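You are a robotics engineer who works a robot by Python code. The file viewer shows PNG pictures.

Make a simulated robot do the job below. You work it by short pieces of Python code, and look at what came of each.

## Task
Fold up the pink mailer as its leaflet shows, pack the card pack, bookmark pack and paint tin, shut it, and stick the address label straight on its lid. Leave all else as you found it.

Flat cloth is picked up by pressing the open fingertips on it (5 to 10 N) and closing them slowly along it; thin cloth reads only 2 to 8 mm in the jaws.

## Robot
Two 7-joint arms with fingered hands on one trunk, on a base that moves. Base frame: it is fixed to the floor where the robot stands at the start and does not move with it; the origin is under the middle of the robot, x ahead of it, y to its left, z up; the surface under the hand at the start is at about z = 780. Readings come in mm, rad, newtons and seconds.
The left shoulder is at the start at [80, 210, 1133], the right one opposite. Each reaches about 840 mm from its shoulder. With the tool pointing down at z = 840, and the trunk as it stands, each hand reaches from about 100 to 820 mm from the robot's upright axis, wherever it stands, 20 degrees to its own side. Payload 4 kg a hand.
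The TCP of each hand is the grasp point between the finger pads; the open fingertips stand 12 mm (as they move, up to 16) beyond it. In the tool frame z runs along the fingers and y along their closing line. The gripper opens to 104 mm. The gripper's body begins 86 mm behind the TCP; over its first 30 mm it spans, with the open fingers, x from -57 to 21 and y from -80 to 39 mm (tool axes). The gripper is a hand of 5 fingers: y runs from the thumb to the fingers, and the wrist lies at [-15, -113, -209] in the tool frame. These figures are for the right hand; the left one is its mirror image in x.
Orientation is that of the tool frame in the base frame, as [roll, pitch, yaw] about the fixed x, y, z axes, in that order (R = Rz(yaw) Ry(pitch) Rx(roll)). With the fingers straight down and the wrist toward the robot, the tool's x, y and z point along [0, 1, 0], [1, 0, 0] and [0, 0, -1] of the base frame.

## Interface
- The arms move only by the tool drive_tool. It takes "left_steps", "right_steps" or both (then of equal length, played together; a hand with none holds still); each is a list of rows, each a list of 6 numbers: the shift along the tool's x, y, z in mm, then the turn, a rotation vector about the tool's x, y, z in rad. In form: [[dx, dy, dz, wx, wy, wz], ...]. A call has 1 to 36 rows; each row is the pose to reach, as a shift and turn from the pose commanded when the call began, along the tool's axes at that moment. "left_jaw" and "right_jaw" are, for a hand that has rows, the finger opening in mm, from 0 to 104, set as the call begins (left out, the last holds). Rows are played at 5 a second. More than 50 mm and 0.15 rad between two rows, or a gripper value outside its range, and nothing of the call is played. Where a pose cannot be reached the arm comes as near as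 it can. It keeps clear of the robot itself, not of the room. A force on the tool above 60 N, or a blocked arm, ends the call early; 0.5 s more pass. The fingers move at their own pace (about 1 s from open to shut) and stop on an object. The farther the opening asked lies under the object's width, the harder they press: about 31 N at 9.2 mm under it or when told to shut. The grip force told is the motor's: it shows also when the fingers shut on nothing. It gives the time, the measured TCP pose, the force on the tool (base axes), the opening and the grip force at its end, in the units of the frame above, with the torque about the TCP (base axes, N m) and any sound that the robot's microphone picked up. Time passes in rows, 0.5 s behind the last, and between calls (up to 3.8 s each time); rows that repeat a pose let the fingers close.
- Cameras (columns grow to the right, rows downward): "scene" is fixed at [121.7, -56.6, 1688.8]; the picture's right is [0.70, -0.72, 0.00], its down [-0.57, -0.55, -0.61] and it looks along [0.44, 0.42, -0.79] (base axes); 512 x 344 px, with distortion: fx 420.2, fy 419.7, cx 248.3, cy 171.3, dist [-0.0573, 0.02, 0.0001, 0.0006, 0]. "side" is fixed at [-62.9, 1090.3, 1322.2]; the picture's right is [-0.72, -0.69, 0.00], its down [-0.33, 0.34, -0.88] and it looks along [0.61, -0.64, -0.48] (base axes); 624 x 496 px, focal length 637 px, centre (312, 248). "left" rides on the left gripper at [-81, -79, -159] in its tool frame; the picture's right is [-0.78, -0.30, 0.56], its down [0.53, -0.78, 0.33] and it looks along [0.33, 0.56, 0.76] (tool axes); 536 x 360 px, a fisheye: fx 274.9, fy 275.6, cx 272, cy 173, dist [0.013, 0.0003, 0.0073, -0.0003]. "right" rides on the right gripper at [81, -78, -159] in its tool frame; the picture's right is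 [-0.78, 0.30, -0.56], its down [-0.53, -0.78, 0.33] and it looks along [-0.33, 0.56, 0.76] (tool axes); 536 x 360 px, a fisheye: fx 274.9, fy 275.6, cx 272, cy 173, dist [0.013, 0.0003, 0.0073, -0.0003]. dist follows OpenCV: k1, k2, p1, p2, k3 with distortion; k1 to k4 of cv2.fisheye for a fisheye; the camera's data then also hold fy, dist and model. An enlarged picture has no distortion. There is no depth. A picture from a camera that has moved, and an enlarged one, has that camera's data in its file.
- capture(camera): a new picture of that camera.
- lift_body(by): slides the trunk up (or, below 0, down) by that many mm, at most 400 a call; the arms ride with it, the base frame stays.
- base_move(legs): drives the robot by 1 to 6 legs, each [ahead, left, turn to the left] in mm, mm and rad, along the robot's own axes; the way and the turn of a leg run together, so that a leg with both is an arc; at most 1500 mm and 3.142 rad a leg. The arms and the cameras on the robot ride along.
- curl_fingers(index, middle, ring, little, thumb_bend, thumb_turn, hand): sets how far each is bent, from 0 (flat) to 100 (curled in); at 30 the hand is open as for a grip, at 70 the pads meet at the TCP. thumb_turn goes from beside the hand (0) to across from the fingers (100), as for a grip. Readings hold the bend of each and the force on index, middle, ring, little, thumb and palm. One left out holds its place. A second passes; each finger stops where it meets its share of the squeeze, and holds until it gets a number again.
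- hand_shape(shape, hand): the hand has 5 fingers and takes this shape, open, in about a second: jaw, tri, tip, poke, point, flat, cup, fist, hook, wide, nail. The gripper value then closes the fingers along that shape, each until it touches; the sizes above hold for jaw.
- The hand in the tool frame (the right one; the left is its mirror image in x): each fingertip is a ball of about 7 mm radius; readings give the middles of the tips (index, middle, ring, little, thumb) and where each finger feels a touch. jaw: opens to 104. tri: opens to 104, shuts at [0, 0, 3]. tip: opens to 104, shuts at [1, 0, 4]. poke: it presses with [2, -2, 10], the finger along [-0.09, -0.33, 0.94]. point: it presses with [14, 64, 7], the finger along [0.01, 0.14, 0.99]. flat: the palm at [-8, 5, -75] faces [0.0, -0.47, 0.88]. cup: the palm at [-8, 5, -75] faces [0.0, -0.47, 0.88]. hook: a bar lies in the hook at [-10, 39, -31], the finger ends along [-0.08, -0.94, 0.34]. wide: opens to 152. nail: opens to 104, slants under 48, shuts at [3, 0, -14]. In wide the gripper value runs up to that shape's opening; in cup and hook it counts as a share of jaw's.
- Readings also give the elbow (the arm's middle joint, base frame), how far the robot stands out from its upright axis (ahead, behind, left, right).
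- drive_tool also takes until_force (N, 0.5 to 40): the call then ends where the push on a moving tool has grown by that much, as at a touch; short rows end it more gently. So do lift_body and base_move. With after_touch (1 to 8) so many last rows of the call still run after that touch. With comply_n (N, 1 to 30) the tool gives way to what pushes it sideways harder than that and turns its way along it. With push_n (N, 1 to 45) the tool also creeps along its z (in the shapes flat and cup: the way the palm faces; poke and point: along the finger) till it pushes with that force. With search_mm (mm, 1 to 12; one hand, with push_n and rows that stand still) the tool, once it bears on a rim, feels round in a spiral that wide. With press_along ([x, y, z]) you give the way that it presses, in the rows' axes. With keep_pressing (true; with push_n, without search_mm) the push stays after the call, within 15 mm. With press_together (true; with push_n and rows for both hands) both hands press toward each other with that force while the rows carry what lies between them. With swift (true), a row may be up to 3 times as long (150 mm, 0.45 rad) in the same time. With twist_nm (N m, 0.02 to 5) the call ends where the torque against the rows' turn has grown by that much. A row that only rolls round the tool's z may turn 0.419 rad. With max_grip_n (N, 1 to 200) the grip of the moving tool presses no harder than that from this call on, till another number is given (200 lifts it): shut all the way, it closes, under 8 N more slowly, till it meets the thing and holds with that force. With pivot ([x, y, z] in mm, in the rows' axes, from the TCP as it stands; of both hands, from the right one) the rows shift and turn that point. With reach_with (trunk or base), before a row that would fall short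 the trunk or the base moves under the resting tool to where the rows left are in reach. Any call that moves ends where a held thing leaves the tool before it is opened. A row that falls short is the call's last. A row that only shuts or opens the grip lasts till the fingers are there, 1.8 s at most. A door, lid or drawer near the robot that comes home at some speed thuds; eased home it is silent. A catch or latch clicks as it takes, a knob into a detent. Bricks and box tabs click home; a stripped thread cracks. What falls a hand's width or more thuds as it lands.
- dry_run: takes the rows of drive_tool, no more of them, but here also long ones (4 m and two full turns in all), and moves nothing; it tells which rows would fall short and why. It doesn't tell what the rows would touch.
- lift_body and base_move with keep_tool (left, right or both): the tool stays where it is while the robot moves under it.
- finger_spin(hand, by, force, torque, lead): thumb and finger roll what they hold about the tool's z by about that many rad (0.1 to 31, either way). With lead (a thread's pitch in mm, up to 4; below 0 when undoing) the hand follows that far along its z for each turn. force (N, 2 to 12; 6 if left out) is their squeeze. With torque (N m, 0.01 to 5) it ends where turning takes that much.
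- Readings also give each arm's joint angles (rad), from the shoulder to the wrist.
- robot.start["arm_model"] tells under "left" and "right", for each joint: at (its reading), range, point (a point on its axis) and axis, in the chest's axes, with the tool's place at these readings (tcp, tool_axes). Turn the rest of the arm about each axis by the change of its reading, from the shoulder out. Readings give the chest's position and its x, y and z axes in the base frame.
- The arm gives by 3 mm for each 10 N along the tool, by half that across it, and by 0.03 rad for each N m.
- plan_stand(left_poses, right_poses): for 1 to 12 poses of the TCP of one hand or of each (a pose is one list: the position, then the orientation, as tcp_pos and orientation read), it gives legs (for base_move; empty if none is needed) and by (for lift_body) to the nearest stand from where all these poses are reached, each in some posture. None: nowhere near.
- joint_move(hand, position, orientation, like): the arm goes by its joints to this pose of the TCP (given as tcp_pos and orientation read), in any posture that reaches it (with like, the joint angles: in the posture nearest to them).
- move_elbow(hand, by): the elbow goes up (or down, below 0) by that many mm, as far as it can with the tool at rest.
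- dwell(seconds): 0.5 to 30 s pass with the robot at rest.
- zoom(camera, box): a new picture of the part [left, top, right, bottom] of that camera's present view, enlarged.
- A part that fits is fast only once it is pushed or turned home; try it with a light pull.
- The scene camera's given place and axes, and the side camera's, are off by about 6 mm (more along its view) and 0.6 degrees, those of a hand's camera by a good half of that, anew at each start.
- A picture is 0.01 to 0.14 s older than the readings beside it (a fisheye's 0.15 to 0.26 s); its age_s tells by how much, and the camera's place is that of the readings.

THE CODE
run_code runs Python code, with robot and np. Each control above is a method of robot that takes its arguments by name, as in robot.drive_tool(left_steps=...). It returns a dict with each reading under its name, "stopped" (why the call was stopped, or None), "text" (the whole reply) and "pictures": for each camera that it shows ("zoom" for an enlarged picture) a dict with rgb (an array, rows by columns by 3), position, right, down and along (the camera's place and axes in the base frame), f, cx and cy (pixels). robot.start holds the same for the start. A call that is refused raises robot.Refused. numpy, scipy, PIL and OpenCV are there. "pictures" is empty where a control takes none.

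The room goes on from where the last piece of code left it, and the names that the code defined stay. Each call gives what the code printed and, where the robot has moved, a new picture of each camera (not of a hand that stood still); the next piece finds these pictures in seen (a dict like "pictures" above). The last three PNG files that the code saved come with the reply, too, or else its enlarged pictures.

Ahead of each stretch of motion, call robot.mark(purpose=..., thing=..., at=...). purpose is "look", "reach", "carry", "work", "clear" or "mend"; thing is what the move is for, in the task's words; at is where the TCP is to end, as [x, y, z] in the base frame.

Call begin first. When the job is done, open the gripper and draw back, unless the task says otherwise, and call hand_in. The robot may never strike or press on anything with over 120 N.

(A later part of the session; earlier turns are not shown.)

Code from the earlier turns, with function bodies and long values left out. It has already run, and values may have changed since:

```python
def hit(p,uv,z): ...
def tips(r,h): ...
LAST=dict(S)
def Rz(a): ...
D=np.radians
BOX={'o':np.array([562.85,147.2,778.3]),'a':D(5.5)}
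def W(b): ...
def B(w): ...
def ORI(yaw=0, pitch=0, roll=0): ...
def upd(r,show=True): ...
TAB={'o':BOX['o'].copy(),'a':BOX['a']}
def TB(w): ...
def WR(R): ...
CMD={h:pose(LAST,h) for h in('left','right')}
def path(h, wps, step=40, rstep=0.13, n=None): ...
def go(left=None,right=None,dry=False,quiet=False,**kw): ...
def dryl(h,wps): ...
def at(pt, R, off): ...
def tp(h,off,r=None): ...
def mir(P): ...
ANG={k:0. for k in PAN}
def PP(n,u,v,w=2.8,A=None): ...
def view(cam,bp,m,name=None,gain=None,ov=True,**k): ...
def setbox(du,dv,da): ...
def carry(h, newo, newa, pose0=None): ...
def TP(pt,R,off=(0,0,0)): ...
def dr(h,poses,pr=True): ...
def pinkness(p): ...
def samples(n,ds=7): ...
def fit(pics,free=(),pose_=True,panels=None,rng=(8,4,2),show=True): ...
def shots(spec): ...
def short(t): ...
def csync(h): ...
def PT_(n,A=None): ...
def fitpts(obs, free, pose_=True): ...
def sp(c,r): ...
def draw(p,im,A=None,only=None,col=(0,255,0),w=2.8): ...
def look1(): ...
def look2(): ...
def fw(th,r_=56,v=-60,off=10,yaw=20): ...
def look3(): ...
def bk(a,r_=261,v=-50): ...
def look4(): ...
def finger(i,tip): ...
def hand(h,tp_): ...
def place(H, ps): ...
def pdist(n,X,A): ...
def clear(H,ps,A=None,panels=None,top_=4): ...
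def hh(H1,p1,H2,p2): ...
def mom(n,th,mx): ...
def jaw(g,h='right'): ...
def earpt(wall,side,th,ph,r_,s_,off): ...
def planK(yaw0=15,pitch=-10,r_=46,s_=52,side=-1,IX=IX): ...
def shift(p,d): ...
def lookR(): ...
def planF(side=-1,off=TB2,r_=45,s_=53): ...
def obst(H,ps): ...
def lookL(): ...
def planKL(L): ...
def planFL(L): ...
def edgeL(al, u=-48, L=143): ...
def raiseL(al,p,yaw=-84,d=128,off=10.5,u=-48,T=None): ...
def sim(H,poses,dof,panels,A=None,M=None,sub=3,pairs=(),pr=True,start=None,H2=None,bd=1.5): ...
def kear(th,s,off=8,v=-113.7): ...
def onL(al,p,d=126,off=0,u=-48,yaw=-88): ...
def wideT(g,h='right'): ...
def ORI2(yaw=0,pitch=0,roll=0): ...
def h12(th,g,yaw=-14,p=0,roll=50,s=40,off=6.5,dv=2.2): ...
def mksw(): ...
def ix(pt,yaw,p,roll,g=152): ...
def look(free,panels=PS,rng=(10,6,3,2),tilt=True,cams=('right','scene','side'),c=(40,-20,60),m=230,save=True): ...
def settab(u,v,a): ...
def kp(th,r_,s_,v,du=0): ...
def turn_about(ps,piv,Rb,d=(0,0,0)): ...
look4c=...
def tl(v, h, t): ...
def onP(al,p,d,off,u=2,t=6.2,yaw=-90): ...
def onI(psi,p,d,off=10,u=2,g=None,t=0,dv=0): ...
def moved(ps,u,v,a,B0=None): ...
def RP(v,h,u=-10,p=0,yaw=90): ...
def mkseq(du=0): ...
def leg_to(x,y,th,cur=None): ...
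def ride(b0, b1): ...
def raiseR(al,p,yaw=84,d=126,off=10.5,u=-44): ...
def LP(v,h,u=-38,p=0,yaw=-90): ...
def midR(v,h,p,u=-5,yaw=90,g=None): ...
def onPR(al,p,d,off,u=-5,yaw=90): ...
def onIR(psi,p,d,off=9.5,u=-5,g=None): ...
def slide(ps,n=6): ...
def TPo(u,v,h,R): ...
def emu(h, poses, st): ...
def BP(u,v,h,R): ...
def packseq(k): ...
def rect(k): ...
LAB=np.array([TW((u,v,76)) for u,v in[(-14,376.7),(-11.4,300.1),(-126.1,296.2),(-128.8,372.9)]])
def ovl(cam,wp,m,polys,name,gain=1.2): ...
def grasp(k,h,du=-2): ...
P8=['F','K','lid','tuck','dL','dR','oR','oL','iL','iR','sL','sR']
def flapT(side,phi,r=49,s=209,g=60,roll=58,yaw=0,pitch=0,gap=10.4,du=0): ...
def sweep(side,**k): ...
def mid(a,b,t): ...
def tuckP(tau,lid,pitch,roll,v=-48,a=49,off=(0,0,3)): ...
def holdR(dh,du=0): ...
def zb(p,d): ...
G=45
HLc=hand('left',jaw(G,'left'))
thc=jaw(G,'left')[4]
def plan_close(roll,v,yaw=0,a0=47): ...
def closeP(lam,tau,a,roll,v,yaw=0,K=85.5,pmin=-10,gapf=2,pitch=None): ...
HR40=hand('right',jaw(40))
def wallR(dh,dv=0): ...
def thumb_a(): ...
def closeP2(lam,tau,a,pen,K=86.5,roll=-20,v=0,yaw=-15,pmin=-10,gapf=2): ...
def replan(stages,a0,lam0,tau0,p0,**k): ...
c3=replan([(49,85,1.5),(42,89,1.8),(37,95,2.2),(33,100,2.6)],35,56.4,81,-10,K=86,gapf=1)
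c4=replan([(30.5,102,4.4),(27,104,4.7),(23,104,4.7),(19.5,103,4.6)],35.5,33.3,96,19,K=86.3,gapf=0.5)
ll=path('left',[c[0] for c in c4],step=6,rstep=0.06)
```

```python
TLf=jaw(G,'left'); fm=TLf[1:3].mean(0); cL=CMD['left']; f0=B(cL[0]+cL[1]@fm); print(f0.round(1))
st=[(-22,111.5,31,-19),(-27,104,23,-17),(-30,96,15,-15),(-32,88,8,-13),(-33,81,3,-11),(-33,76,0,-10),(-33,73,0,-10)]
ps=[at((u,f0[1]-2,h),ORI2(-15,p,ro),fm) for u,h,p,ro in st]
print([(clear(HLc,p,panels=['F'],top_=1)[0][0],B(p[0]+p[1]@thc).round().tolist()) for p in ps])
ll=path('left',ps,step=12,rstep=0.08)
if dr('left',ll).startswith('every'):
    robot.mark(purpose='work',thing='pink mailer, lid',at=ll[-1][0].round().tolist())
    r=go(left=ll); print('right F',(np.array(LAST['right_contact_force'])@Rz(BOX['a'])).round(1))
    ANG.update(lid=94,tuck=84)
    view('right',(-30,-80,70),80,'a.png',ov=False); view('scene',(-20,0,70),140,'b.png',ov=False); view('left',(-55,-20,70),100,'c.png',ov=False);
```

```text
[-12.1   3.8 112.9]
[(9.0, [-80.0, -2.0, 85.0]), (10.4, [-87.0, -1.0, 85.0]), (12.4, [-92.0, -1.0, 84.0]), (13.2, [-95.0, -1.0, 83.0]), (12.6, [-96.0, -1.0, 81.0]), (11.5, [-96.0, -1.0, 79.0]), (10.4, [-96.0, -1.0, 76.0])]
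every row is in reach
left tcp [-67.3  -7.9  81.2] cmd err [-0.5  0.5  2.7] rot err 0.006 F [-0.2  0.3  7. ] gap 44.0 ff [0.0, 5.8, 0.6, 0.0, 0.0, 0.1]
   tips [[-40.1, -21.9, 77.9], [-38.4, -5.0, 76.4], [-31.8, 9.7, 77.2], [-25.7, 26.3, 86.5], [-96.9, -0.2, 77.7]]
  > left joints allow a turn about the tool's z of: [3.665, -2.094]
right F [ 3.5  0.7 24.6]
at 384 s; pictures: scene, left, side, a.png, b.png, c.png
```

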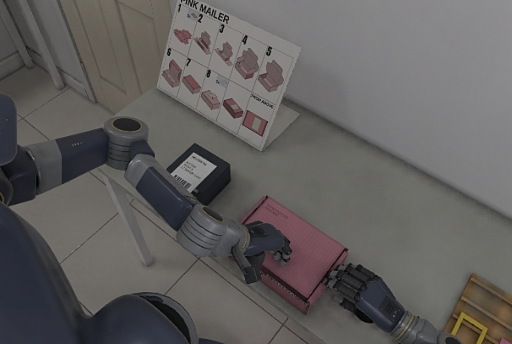

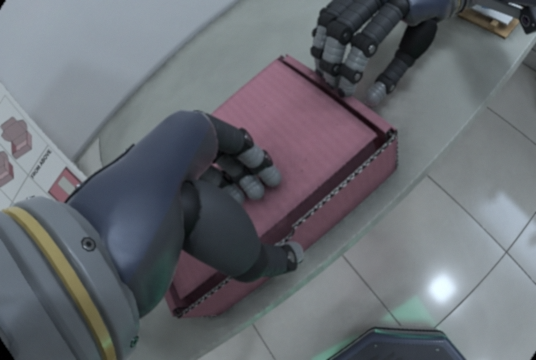

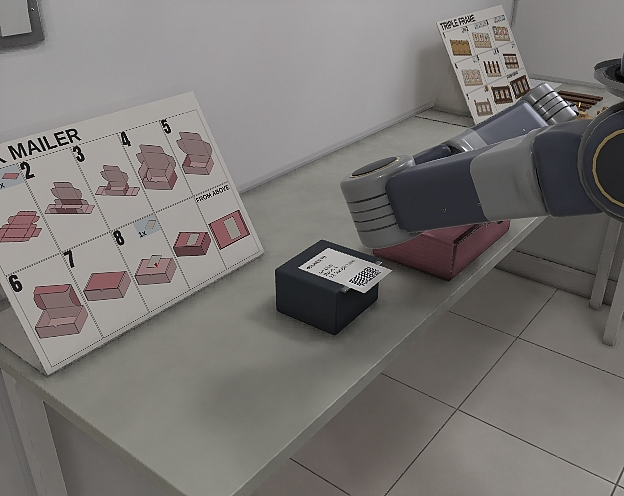

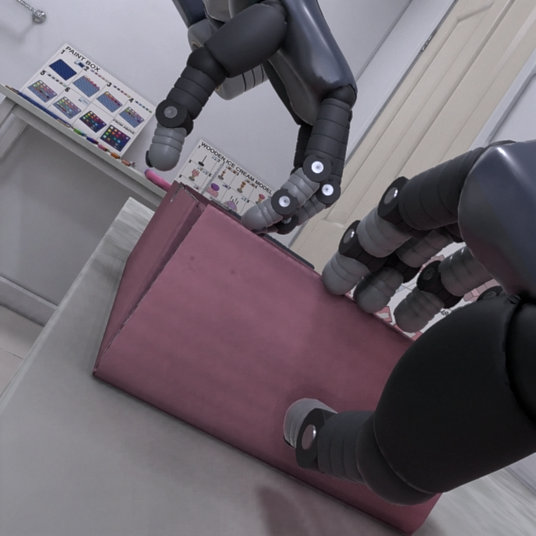

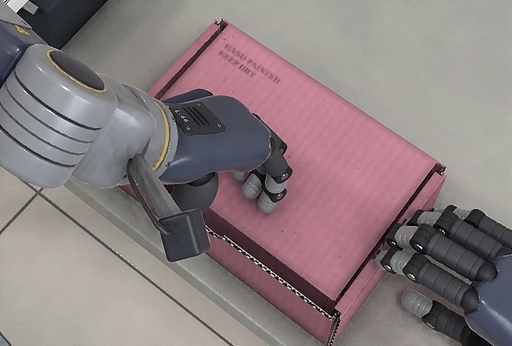

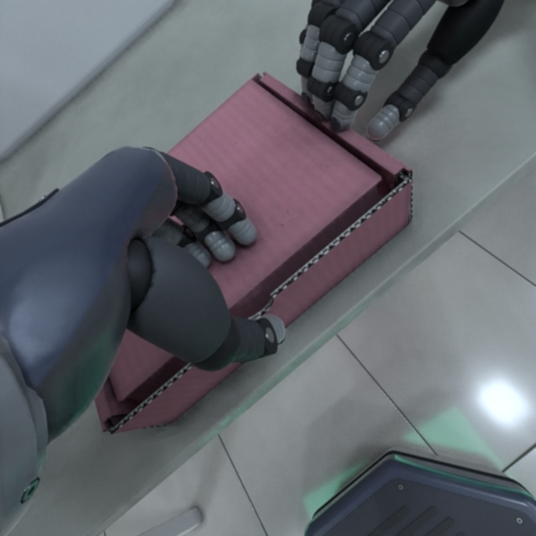

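```python
print(LAB if 'LAB' in globals() else None)
aL=1.7
def labP(roll,pitch=80,du=0,dh=0,dv=0):
    c=np.array([-127.4,335.2,76])+Rz(D(aL))@np.array([13+du,dv,dh]); R=ORI2(aL,pitch,roll)
    return TPo(*(c-R@np.array([0,0,3.])),R)
def putP(roll,pitch=76,dh=0,du=0): return at((-39+du,-21,93+dh),ORI2(0,pitch,roll),np.array([0,0,3.]))
up=shift(CMD['left'],(0,0,35))
for st in [None,(-570,215,0),(-600,215,0),(-600,150,0)]:
  for roll in (-10,-25,-40):
    seq=[up,labP(roll,80,-70,25,-80),labP(roll,80,-45),labP(roll),labP(roll,80,-40,30),putP(roll,dh=30,du=-30),putP(roll),putP(roll,du=-50)]
    print(st,roll,short(dr('left',seq,False) if st is None else emu('left',seq,st)))
```

```text
[[512.80935825 520.82390739 854.3       ]
 [522.73917301 444.82575755 854.3       ]
 [408.94102749 429.95020456 854.3       ]
 [398.90208854 506.03830945 854.3       ]]
None -10 ok
None -25 ok
None -40 ok
(-570, 215, 0) -10 ok
(-570, 215, 0) -25 ok
(-570, 215, 0) -40 ok
(-600, 215, 0) -10 ok
(-600, 215, 0) -25 ok
(-600, 215, 0) -40 ok
(-600, 150, 0) -10 ok
(-600, 150, 0) -25 ok
(-600, 150, 0) -40 ok
at 384 s; pictures: scene, side
```

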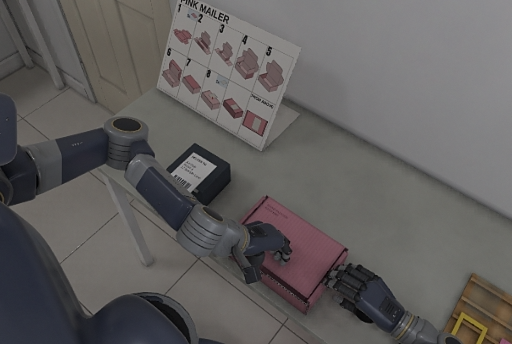

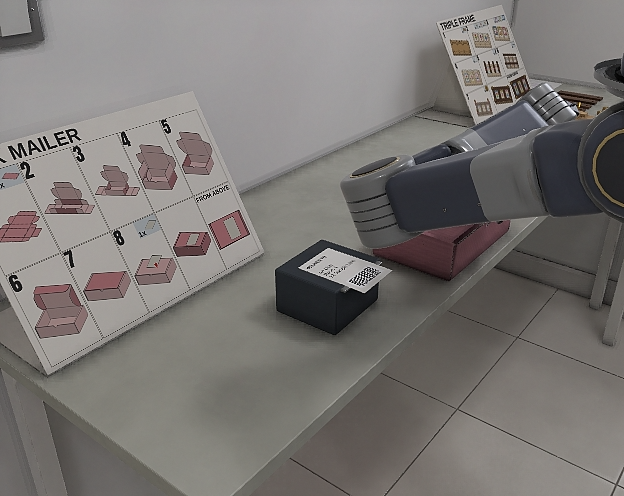

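```python
cL,cR=CMD['left'],CMD['right']
ll=path('left',[shift(cL,(0,0,6)),shift(cL,(-2,2,18)),(shift(cL,(-22,30,40))[0],WR(ORI2(-12,12,-12))),(shift(cL,(-55,95,50))[0],WR(ORI2(-8,30,-15)))],step=30)
rr=path('right',[shift(cR,(0,0,7)),shift(cR,(0,-2,20)),(W((0,-155,95)),WR(ORI(88,44))),(W((20,-165,125)),WR(ORI(85,30)))],step=25)
print([clear(HLc,p,panels=P8,top_=1)[0][:2] for p in ll],[obst(HLc,p) for p in ll[-2:]],[clear(HR40,p,panels=P8,top_=1)[0][:2] for p in rr])
if go(left=ll,right=rr,dry=True)['text'].startswith('every'):
    robot.mark(purpose='clear',thing='pink mailer',at=ll[-1][0].round().tolist())
    r=go(left=ll,right=rr)
    view('right',(-20,-30,70),120,'a.png',ov=False); view('scene',(0,0,60),150,'b.png',ov=False); view('left',(-20,0,60),150,'c.png',ov=False);
```

```text
[(0.3, 'lid'), (12.3, 'lid'), (26.3, 'lid'), (40.3, 'lid'), (46.7, 'lid'), (53.8, 'lid'), (59.8, 'sL')] [(149.4, 'disp', 'lit3'), (140.2, 'disp', 'lit3')] [(-6.9, 'sR'), (6.2, 'sR'), (20.2, 'sR'), (34.8, 'sR'), (47.4, 'sR'), (59.9, 'sR')]
7 rows: every row is in reach
left fingertips at the last pose, as now bent (base frame): [[378.0, 249.0, 920.0], [378.0, 265.0, 915.0], [382.0, 281.0, 916.0], [381.0, 299.0, 924.0], [327.0, 257.0, 889.0]]
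right fingertips at the last pose, as now bent (base frame): [[508.0, 44.0, 913.0], [523.0, 44.0, 914.0], [541.0, 42.0, 917.0], [557.0, 37.0, 928.0], [514.0, -5.0, 887.0]]
left tcp [-121.4   86.9  128.4] cmd err [ 0.4  0.3 -0.1] rot err 0.003 F [0.1 1.1 0.2] gap 44.4 ff [0.0, 0.1, 0.0, 0.0, 0.0, 0.1]
   tips [[-95.4, 76.4, 140.9], [-91.2, 92.1, 137.5], [-88.4, 109.6, 137.0], [-89.0, 126.8, 145.3], [-146.0, 89.9, 110.2]]
right tcp [  20.  -167.1  124.3] cmd err [ 0.  -2.1 -0.7] rot err 0.003 F [-0.5 -0.3 -1.2] gap 37.7 ff [0.0, 0.0, 0.0, 0.0, 0.0, 0.1]
   tips [[16.4, -140.9, 133.7], [33.2, -143.0, 134.0], [48.9, -145.4, 138.0], [65.1, -152.1, 150.5], [17.7, -189.5, 107.7]]
  > left joints allow a turn about the tool's z of: [1.396, -0.175]
  > right joints allow a turn about the tool's z of: [1.571, -1.047]
at 386 s; pictures: scene, right, left, side, a.png, b.png, c.png
```

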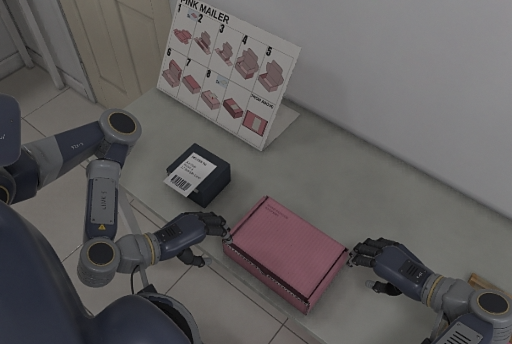

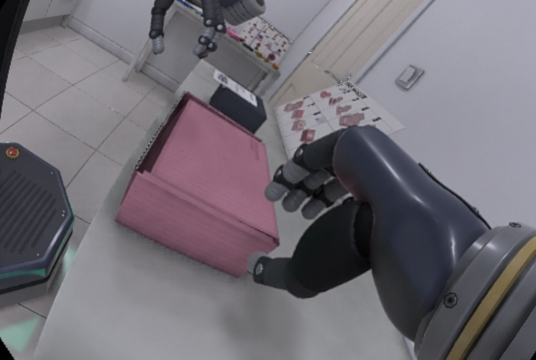

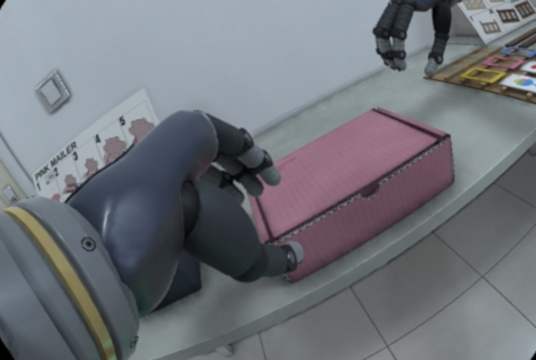

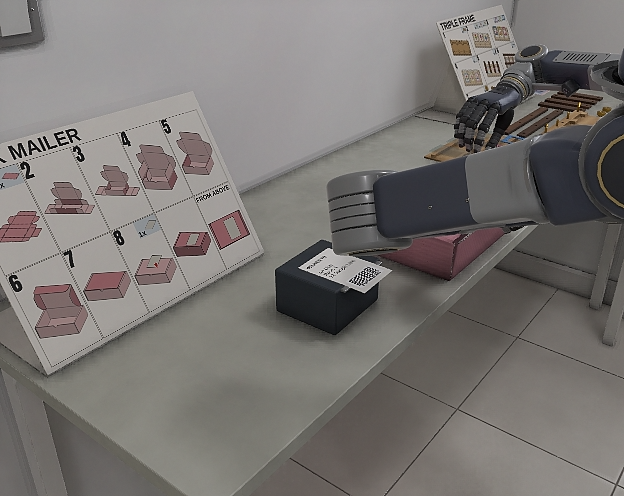

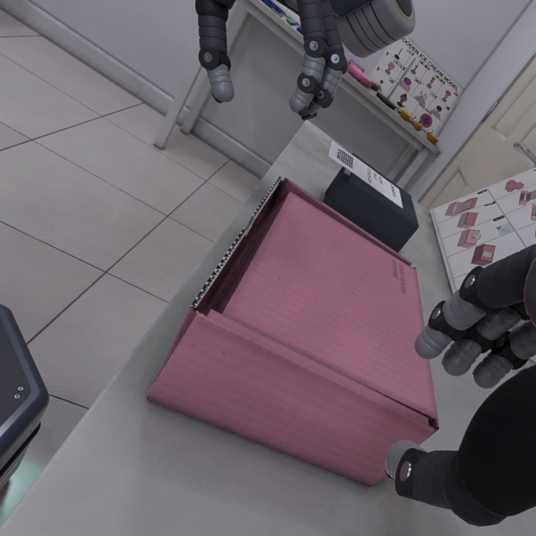

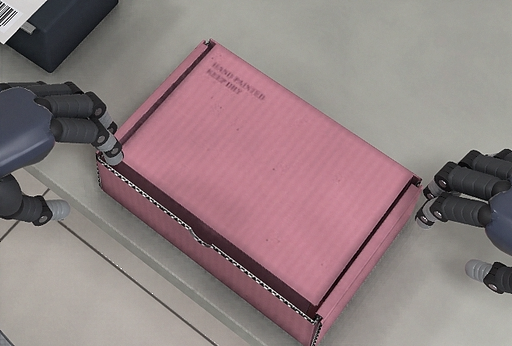

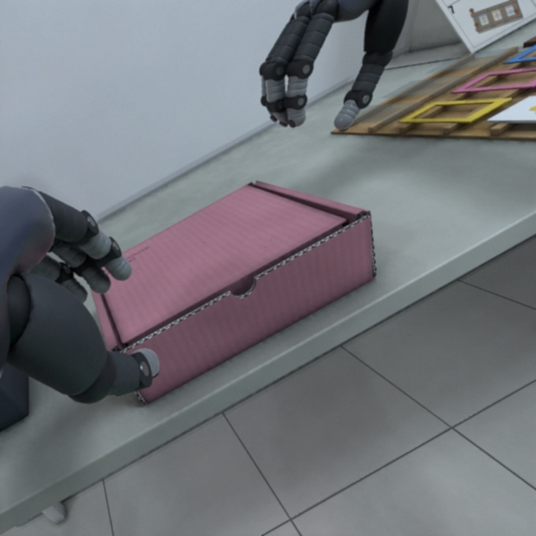

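```python
cL=CMD['left']; HL36=hand('left',jaw(36,'left'))
g0=labP(-10,86,-42,0,2)
ll=path('left',[(TPo(-200,215,112,np.eye(3))[0],mid(cL[1],g0[1],.5)),(TPo(-182,305,86,np.eye(3))[0],mid(cL[1],g0[1],.9)),g0],step=35)
print([(clear(HL36,p,panels=P8,top_=1)[0][:2],obst(HL36,p)[0]) for p in ll])
t=dr('left',ll+[labP(-10,86,0,0,2),labP(-10,84,-40,30),putP(-10,82,dh=30,du=-30),putP(-10,80),putP(-10,80,du=-50)])
if t.startswith('every'):
    robot.mark(purpose='reach',thing='address label',at=labP(-10,86,0,0,2)[0].round().tolist())
    r=go(left=ll,left_jaw=36); print('elbow TAB',TB(np.array(LAST['left_elbow'])).round())
    LAB=np.array(LAB); c=LAB.mean(0)
    PL=ovl('left',c+Rz(TAB['a'])@[-25,0,0],75,[LAB],'a.png'); PS=ovl('side',c,90,[LAB],'b.png',1.3); PC=ovl('scene',c,90,[LAB],'c.png',1.4)
```

```text
[((59.0, 'F'), 123.4), ((58.6, 'F'), 107.5), ((62.5, 'F'), 94.0), ((72.3, 'F'), 84.0), ((83.6, 'oL'), 70.6), ((99.3, 'oL'), 59.5), ((107.3, 'table'), 53.4), ((101.9, 'table'), 47.9), ((42.2, 'table'), 36.9), ((31.2, 'table'), 26.2)]
left hand would fall short: row 5, 6, 7, 8, 9, 10, 11, 12, 13 (row 5: joint 3, 6 at its end (1 is at the shoulder); short by 18.0 mm and 0.07 rad; another posture of the arm reaches the last pose; with reach_with the robot looks for a place from which the rows are in reach)
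at 386 s; pictures: scene, side
```

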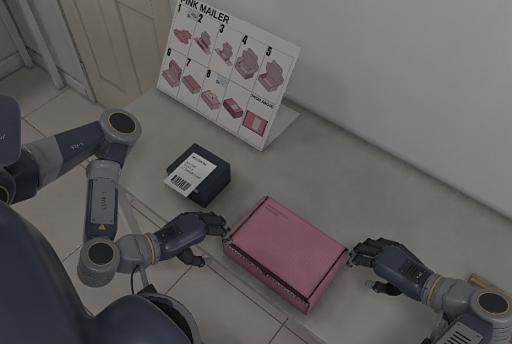

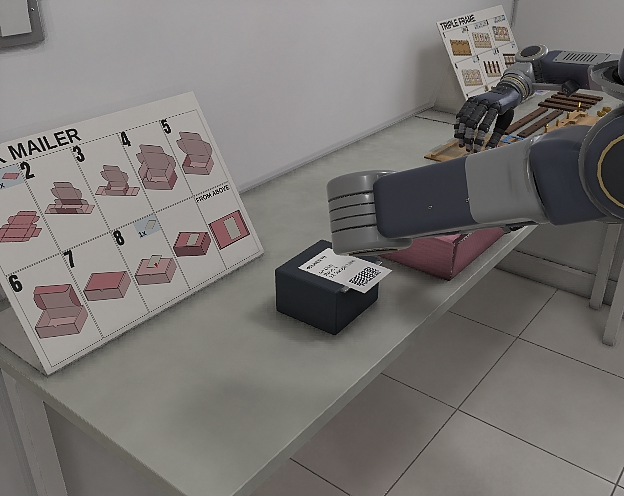

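```python
print(LAST['left_joint angles'],TB(np.array(LAST['left_elbow'])).round(),TB(np.array(LAST['chest position'])).round())
def labseq(roll,pit):
    g0=labP(roll,pit,-42,0,2)
    ll=path('left',[(TPo(-195,215,112,np.eye(3))[0],mid(cL[1],g0[1],.5)),(TPo(-178,305,86,np.eye(3))[0],mid(cL[1],g0[1],.9)),g0],step=35)
    return ll+[labP(roll,pit,0,0,2),labP(roll,pit,-30,10),labP(roll,80,-30,45),TPo(-140,200,125,ORI2(0,80,roll)),putP(roll,80,dh=30,du=-10),putP(roll,80),putP(roll,80,du=-40)]
for st in [None,(-580,215,0),(-620,215,0),(-600,170,0)]:
  for roll,pit in ((-10,86),(-10,80),(-25,84),(-40,84),(-40,78)):
    s_=labseq(roll,pit)
    print(st,roll,pit,len(s_),short(dr('left',s_,False) if st is None else emu('left',s_,st)))
```

```text
[-0.017, 1.107, -1.951, 2.199, -0.195, -1.908, 1.958] [-173.  440.  234.] [-522.  213.  362.]
None -10 86 17 row 5, 6, 7, 8, 9, 10, 11, 12, 13, 14 (row 5: joint 3, 6 at its end (1 is at the shoulder); sho
None -10 80 16 row 5, 6, 7, 8, 9, 10, 11, 12, 13 (row 5: joint 3, 6 at its end (1 is at the shoulder); short b
None -25 84 16 row 4, 5, 6, 7, 8, 9, 10, 11, 12, 13 (row 4: joint 3, 6 at its end (1 is at the shoulder); shor
None -40 84 17 row 4, 5, 6, 7, 8, 9, 10, 11, 12, 13, 14, 15 (row 4: joint 3 at its end (1 is at the shoulder);
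None -40 78 16 row 4, 5, 6, 7, 8, 9, 10, 11, 12, 13, 14 (row 4: joint 3 at its end (1 is at the shoulder); sho
(-580, 215, 0) -10 86 17 row 6, 7, 8, 9, 10, 11, 12, 13 (row 6: joint 3 at its end (1 is at the shoulder); short by 13.0
(-580, 215, 0) -10 80 16 row 6, 7, 8, 9, 10, 11, 12 (row 6: joint 3 at its end (1 is at the shoulder); short by 26.0 mm 
(-580, 215, 0) -25 84 16 row 5, 6, 7, 8, 9, 10, 11, 12, 13 (row 5: joint 3 at its end (1 is at the shoulder); short by 1
(-580, 215, 0) -40 84 17 row 5, 6, 7, 8, 9, 10, 11, 12, 13 (row 5: joint 3 at its end (1 is at the shoulder); short by 2
(-580, 215, 0) -40 78 16 row 5, 6, 7, 8, 9, 10, 11, 12, 13 (row 5: joint 3 at its end (1 is at the shoulder); short by 2
(-620, 215, 0) -10 86 17 ok
(-620, 215, 0) -10 80 16 ok
(-620, 215, 0) -25 84 16 ok
(-620, 215, 0) -40 84 17 row 11 (row 11: joint 3, 7 at its end (1 is at the shoulder); short by 11.0 mm and 0.0 rad; ano
(-620, 215, 0) -40 78 16 row 10 (row 10: joint 3, 7 at its end (1 is at the shoulder); short by 20.0 mm and 0.0 rad; ano
(-600, 170, 0) -10 86 17 row 5, 6, 7, 8, 9, 10, 11, 12, 13, 14 (row 5: joint 3 at its end (1 is at the shoulder); short 
(-600, 170, 0) -10 80 16 row 5, 6, 7, 8, 9, 10, 11, 12, 13 (row 5: joint 3 at its end (1 is at the shoulder); short by 1
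(-600, 170, 0) -25 84 16 row 5, 6, 7, 8, 9, 10, 11, 12, 13 (row 5: joint 3 at its end (1 is at the shoulder); short by 3
(-600, 170, 0) -40 84 17 row 5, 6, 7, 8, 9, 10, 11, 12, 13 (row 5: joint 3 at its end (1 is at the shoulder); short by 2
(-600, 170, 0) -40 78 16 row 5, 6, 7, 8, 9, 10, 11, 12 (row 5: joint 3 at its end (1 is at the shoulder); short by 22.0
at 386 s; pictures: scene, side
```

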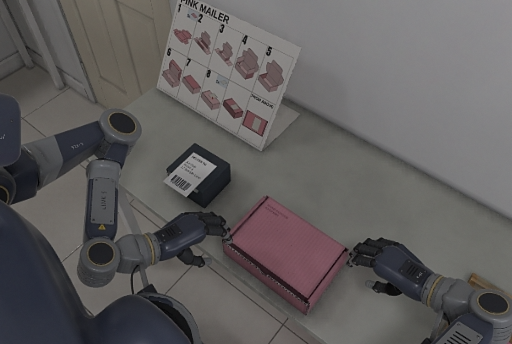

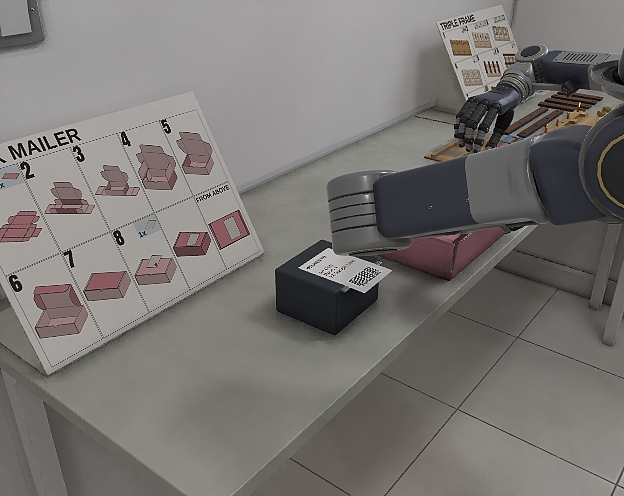

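```python
b=LAST['robot x, y, heading']; st0=TB(np.array([b[0],b[1],778.3])); print(st0.round(1),np.degrees(b[2]-TAB['a']))
def labseq2(st,roll,pit):
    g0=labP(roll,pit,-42,0,2); c0=CMD['left']
    CMD['left']=(c0[0]+Rz(TAB['a'])@np.array([st[0]-st0[0],st[1]-st0[1],0]),c0[1])
    ll=path('left',[(TPo(-195,315,84,np.eye(3))[0],mid(cL[1],g0[1],.9)),g0],step=35); CMD['left']=c0
    return ll+[labP(roll,pit,0,0,2),labP(roll,pit,-30,10),labP(roll,80,-30,45),TPo(-140,200,125,ORI2(0,80,roll)),TPo(-135,100,125,ORI2(0,80,roll)),putP(roll,80,dh=30,du=-10),putP(roll,80),putP(roll,72),putP(roll,88),putP(roll,80,du=-45)]
for st in [(-620,215,0),(-640,215,0),(-660,215,0),(-640,180,0),(-670,170,0)]:
  print(st,[short(emu('left',labseq2(st,roll,pit),st))[:50] for roll,pit in ((-10,86),(-18,86))],short(emu('right',[BP(45,-21,110,ORI(85,15)),BP(45,-21,80,ORI(85,15)),BP(-45,-21,80,ORI(85,15))],st)))
```

```text
[-524.5  215.5    0. ] 0.0003948332559033098
(-620, 215, 0) ['row 5, 6, 7, 8, 9 (row 5: joint 3 at its end (1 is', 'row 4, 5, 6, 7, 8, 9, 10, 11, 12 (row 4: joint 3 a'] ok
(-640, 215, 0) ['row 6, 7 (row 6: joint 3 at its end (1 is at the s', 'row 5, 6, 7, 8, 9 (row 5: joint 3 at its end (1 is'] ok
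(-660, 215, 0) ['ok', 'ok'] ok
(-640, 180, 0) ['row 5, 6, 7, 8, 9, 10 (row 5: joint 3 at its end (', 'row 5, 6, 7, 8, 9, 10, 11, 12, 13 (row 5: joint 3 '] ok
(-670, 170, 0) ['ok', 'row 5, 6, 7, 8 (row 5: joint 3 at its end (1 is at'] ok
at 386 s; pictures: scene, side
```

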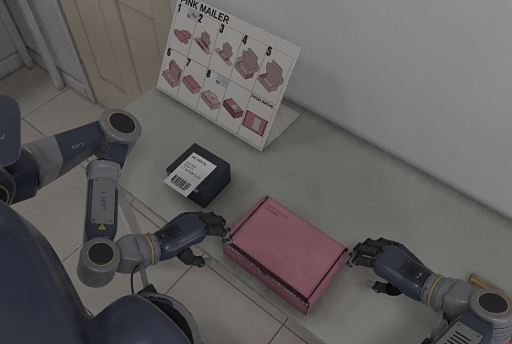

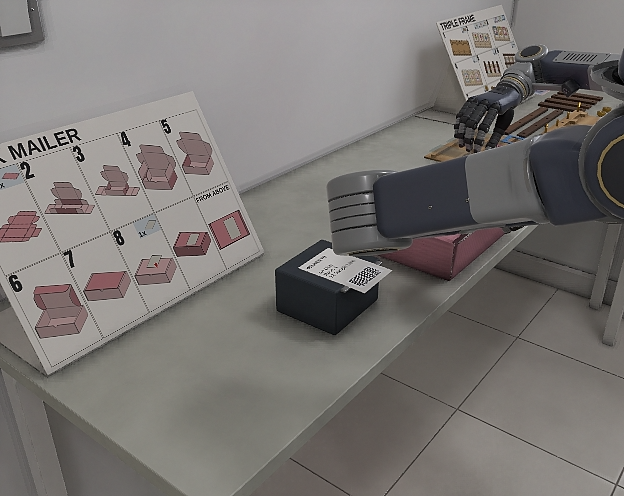

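```python
st=(-675,222,0); t=emu('left',labseq2(st,-10,86),st); print(short(t))
if t.startswith('every'):
    robot.mark(purpose='reach',thing='address label',at=labP(-10,86,0,0,2)[0].round().tolist())
    b0=list(LAST['robot x, y, heading'])
    r=upd(robot.base_move(legs=[[-150,6.5,0]])); b1=list(LAST['robot x, y, heading']); print(b1,TB(np.array([b1[0],b1[1],778.3])).round(1),np.degrees(b1[2]-TAB['a']))
    ride(b0,b1); csync('left'); csync('right')
    cL=CMD['left']; g0=labP(-10,86,-42,0,2)
    ll=path('left',[(TPo(-195,315,84,np.eye(3))[0],mid(cL[1],g0[1],.9)),g0],step=35)
    print([(clear(HL36,p,panels=P8,top_=1)[0][:2],obst(HL36,p)[0]) for p in ll])
    t=dr('left',ll+[labP(-10,86,0,0,2),labP(-10,84,-40,30),putP(-10,82,dh=30,du=-30),putP(-10,80),putP(-10,80,du=-50)])
    if t.startswith('every') and not r['stopped']:
        r=go(left=ll,left_jaw=36); print('elbow TAB',TB(np.array(LAST['left_elbow'])).round(),LAST['left_joint angles'])
        LAB=np.array(LAB); c=LAB.mean(0)
        PL=ovl('left',c+Rz(TAB['a'])@[-25,0,0],75,[LAB],'a.png'); PS=ovl('side',c,90,[LAB],'b.png',1.3); PC=ovl('scene',c,90,[LAB],'c.png',1.4)
```

```text
ok
[-131.2, 303.9, 0.095] [-675.8  222.5    0. ] -0.056900946257179064
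left cmd - measured [ 4.2  0.  -1.8] [ 0.25 -0.15 -0.13]
right cmd - measured [ 4.3  0.7 -1.8] [0.15 0.17 0.22]
[((150.0, 'F'), 201.5), ((135.3, 'F'), 173.6), ((124.7, 'F'), 146.9), ((119.9, 'F'), 120.2), ((122.5, 'oL'), 97.2), ((132.4, 'oL'), 77.5), ((148.7, 'oL'), 57.5), ((43.7, 'table'), 41.4), ((31.2, 'table'), 26.2)]
every row is in reach
left tcp [-84.4 295.9  76. ] cmd err [-1.5  1.4 -0.2] rot err 0.006 F [-0.3 -0.3 -0.8] gap 36.8 ff [0.0, 0.0, 0.0, 0.0, 0.0, 0.0]
   tips [[-79.1, 288.4, 99.6], [-76.3, 305.3, 101.4], [-77.9, 322.9, 101.2], [-88.3, 339.6, 104.8], [-83.5, 295.4, 49.7]]
  > left joints allow a turn about the tool's z of: [4.712, -1.047]
elbow TAB [-446.  607.  166.] [0.808, 0.813, -2.37, 1.335, -1.581, -1.627, 2.447]
at 389 s; pictures: scene, right, left, side, a.png, b.png, c.png
```

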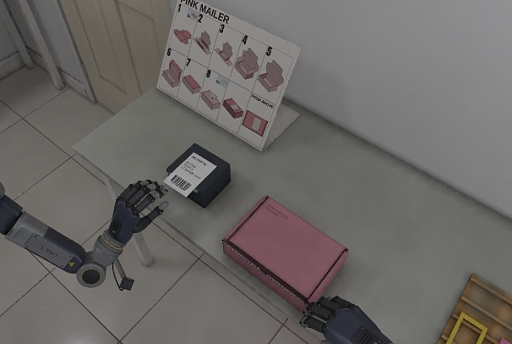

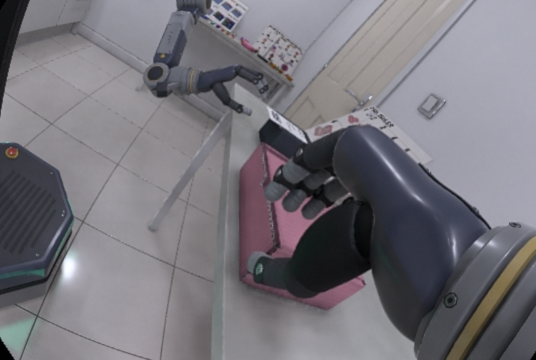

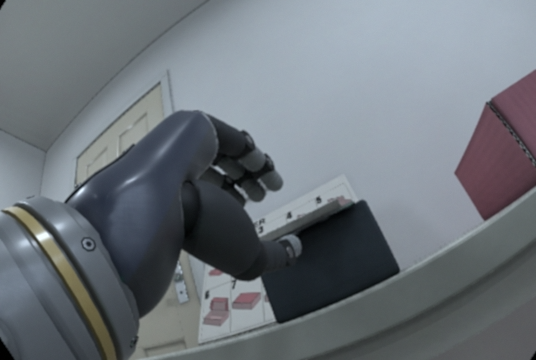

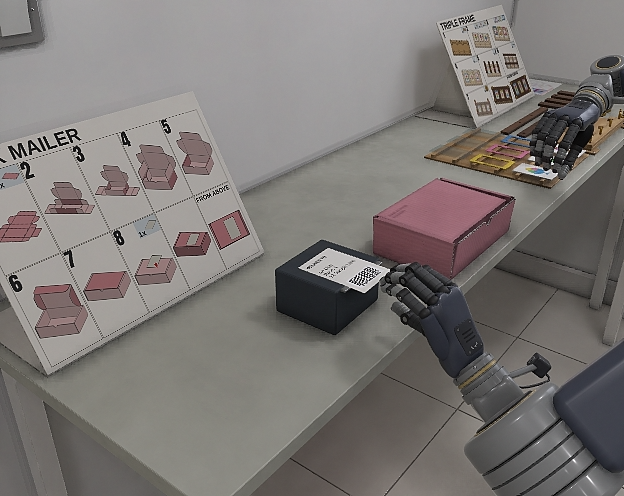

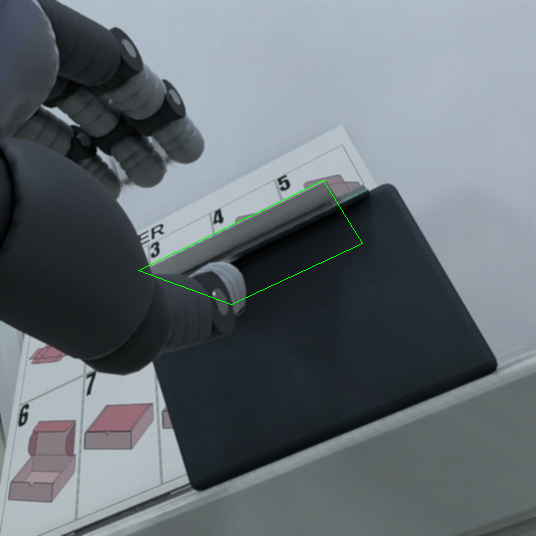

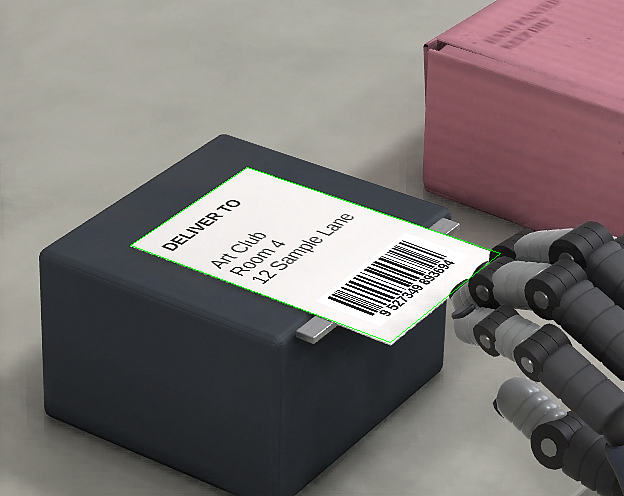

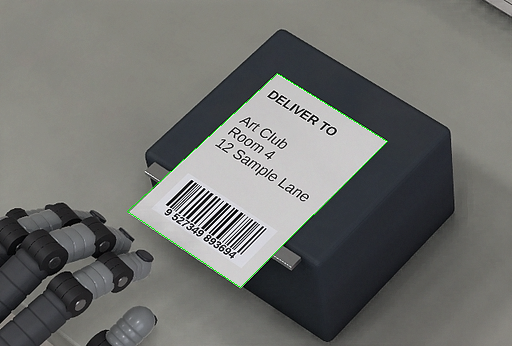

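```python
z=778.3+75
print('bar',[TB(hit(PS,uv,z)).round(1) for uv in((297,333),(315,340),(460,224))],[TB(hit(PC,uv,z)).round(1) for uv in((293,268),(299,258))])
g1=labP(-10,86,-0.5,0,1)
ll=path('left',[labP(-10,86,-12,0,1),g1],step=12)
r=go(left=ll,left_jaw=18)
print(TB(tips(LAST,'left')).round(1))
if not r['stopped'] and np.linalg.norm(r['left_contact_force'])<2:
    robot.mark(purpose='reach',thing='address label',at=g1[0].round().tolist())
    r=go(left=[g1],left_jaw=0,max_grip_n=14)
    print(TB(tips(LAST,'left')).round(1))
    PL=ovl('left',c+Rz(TAB['a'])@[-35,0,0],60,[LAB],'a.png'); PS=ovl('side',c,90,[LAB],'b.png',1.3); PC=ovl('scene',c,90,[LAB],'c.png',1.4)
```

```text
bar [array([-98.3, 386.7,  75. ]), array([-106. ,  386.5,   75. ]), array([-101.4,  285.3,   75. ])] [array([-100.7,  284.2,   75. ]), array([-94.3, 286. ,  75. ])]
left tcp [-40.3 295.7  75.9] cmd err [ 1.1  0.7 -0.3] rot err 0.007 F [-0.4 -0.1  0.6] gap 17.3 ff [0.0, 0.1, 0.1, 0.0, 0.0, 0.1]
   tips [[-37.9, 288.2, 85.8], [-34.7, 306.0, 89.9], [-35.2, 324.2, 91.9], [-44.7, 339.5, 95.7], [-40.5, 294.7, 67.1]]
  > left joints allow a turn about the tool's z of: [5.061, -1.047]
[[-114.4  330.1   85.8]
 [-111.1  347.9   89.9]
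 [-111.5  366.1   91.9]
 [-120.9  381.5   95.7]
 [-117.   336.6   67.1]]
left tcp [-42.1 295.4  75.6] cmd err [-0.7  0.3 -0.6] rot err 0.006 F [-0.5  0.3  2.4] gap 0.1 ff [1.9, 1.6, 1.2, 0.0, 1.7, 0.0]
   tips [[-38.2, 288.6, 80.9], [-35.9, 306.0, 82.2], [-36.8, 322.7, 81.3], [-47.8, 339.3, 79.9], [-40.2, 295.2, 68.0]]
  > left joints allow a turn about the tool's z of: [5.061, -1.047]
[[-114.7  330.5   80.9]
 [-112.3  347.9   82.2]
 [-113.   364.6   81.3]
 [-124.   381.3   79.9]
 [-116.7  337.1   68. ]]
at 392 s; pictures: scene, left, side, a.png, b.png, c.png
```

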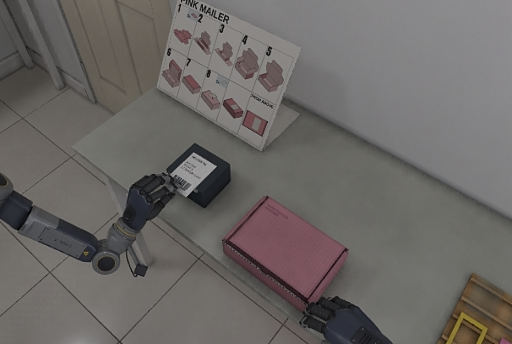

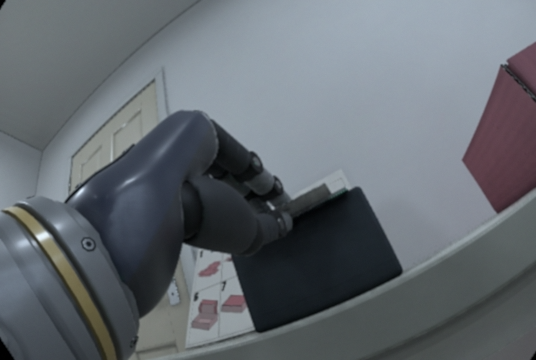

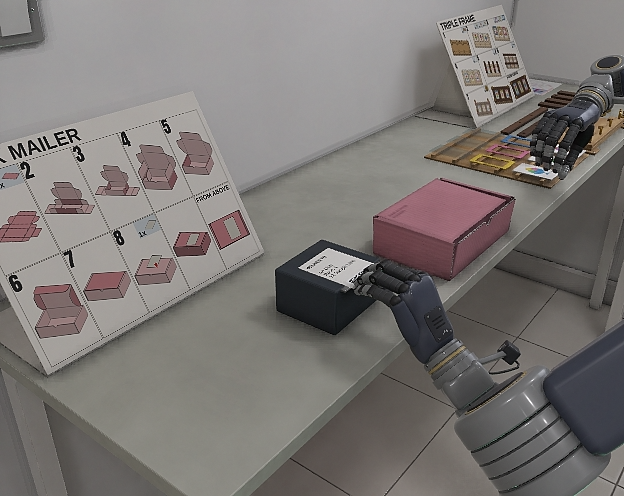

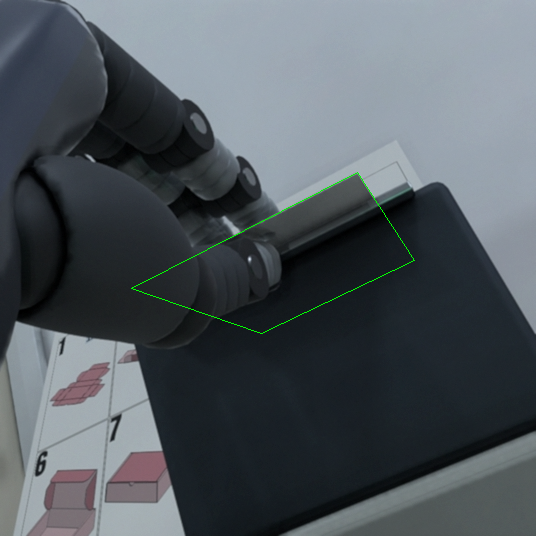

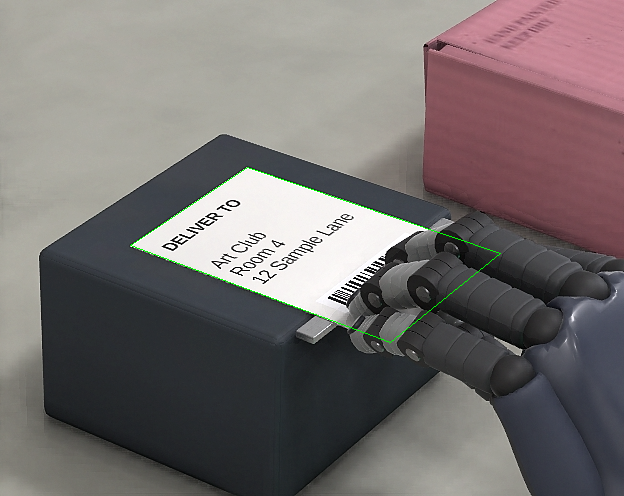

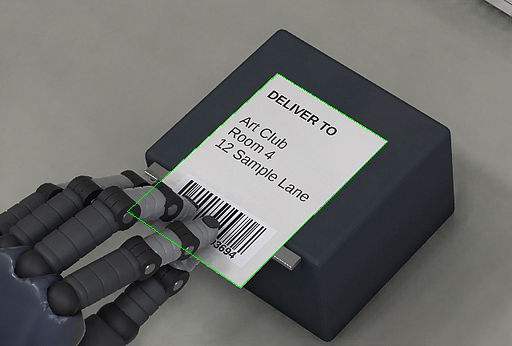

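```python
r=go(left=[g1]*3)
if r['left_finger forces'][4]>6:
    robot.mark(purpose='carry',thing='address label',at=putP(-10,80)[0].round().tolist())
    ll=[labP(-10,86,-2.5,1.5,1),labP(-10,85,-5,4,1),labP(-10,84,-9,8,1),labP(-10,84,-14,13,1),labP(-10,84,-19,18,1)]
    r=go(left=ll,until_force=10)
    PL=ovl('left',c+Rz(TAB['a'])@[-35,0,10],70,[LAB],'a.png'); PS=ovl('side',c,90,[LAB],'b.png',1.3); PC=ovl('scene',c,90,[LAB],'c.png',1.4)
```

```text
left tcp [-40.4 296.7  75.8] cmd err [ 1.   1.7 -0.4] rot err 0.008 F [ 0.3 -0.9  2.9] gap 0.1 ff [7.0, 4.6, 2.8, 0.1, 11.3, 0.0]
   tips [[-37.1, 289.6, 80.7], [-34.0, 307.8, 81.6], [-36.3, 324.0, 81.8], [-46.7, 339.7, 78.5], [-39.3, 295.0, 70.3]]
  > left joints allow a turn about the tool's z of: [5.061, -1.047]
STOPPED: stopped in row 4 (left hand): the force on the tool changed by as much as was asked; the commanded pose now lies on the row's line, as far along as the tool got
left tcp [-44.9 297.   78.7] cmd err [ 14.9   2.7 -15.6] rot err 0.010 F [-0.7 -0.   2.3] gap 0.1 ff [6.0, 4.2, 2.6, 0.1, 11.7, 0.1]
   tips [[-41.4, 290.0, 83.6], [-38.6, 308.1, 83.2], [-40.7, 323.7, 83.7], [-51.3, 340.0, 81.4], [-43.5, 296.6, 72.6]]
  > left joints allow a turn about the tool's z of: [5.061, -1.222]
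  > stopped in row 4 (left hand): the force on the tool changed by as much as was asked; the commanded pose now lies on the row's line, as far along as the tool got
at 394 s; pictures: scene, side, a.png, b.png, c.png
```

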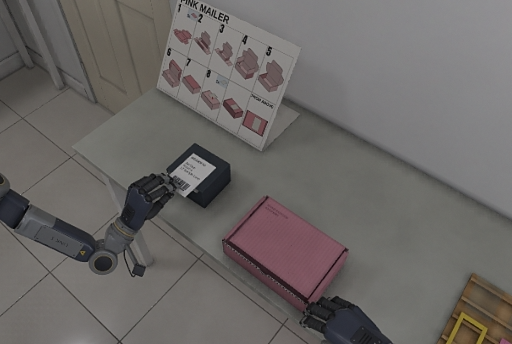

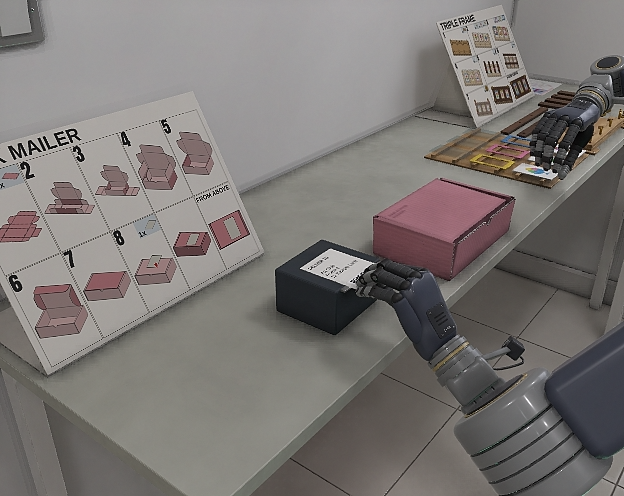

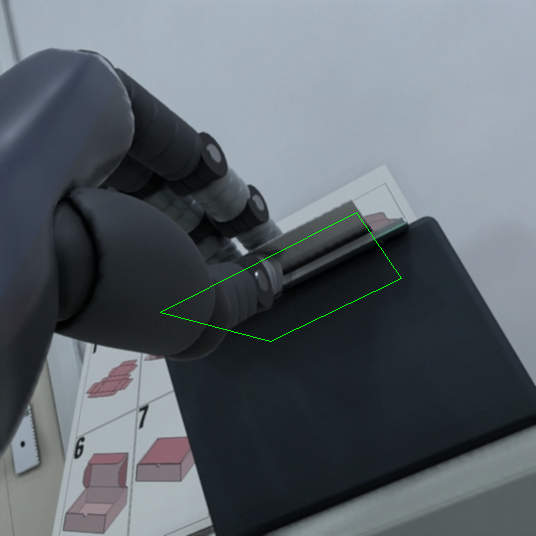

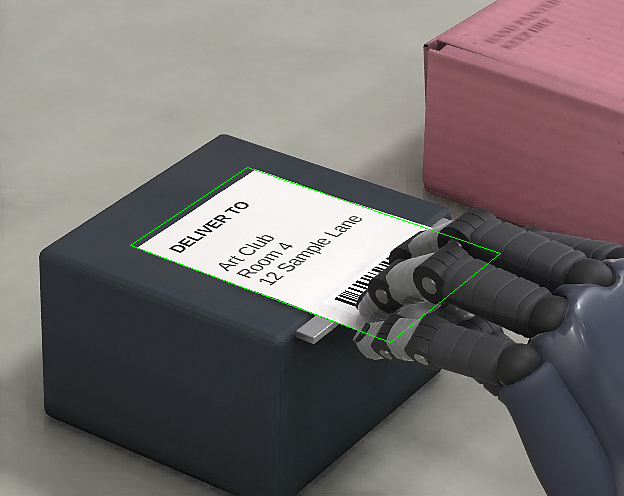

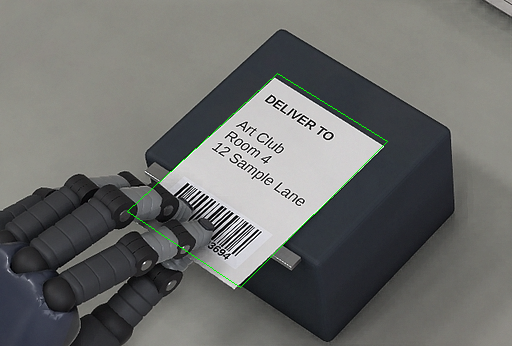

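```python
csync('left'); print(TB(CMD['left'][0]).round(1))
ll=path('left',[labP(-10,84,-9,9,1),labP(-10,84,-14,20,1),labP(-10,84,-16,36,-12),labP(-10,84,-14,48,-45)],step=18)
if dr('left',ll).startswith('every'):
    r=go(left=ll)
    c2_=CMD['left'][0]+Rz(TAB['a'])@[45,0,-5]
    PL=ovl('left',c2_,80,[],'a.png'); PS=ovl('side',c2_,90,[],'b.png',1.3); PC=ovl('scene',c2_,90,[],'c.png',1.4)
```

```text
left cmd - measured [ 0.7 -2.  -0.6] [ 0.35 -0.27 -0.38]
[-120.8  337.    78.1]
every row is in reach
left tcp [-51.9 248.7 124.4] cmd err [1.2 0.2 0.1] rot err 0.005 F [ 0.3  0.8 -0.4] gap 0.1 ff [6.8, 4.9, 0.2, 0.1, 11.6, 0.1]
   tips [[-48.4, 241.7, 129.3], [-46.2, 259.1, 128.9], [-49.8, 275.3, 125.9], [-58.2, 291.7, 127.0], [-51.2, 246.8, 119.4]]
  > left joints allow a turn about the tool's z of: [2.094, -1.745]
at 396 s; pictures: scene, left, side, a.png, b.png, c.png
```

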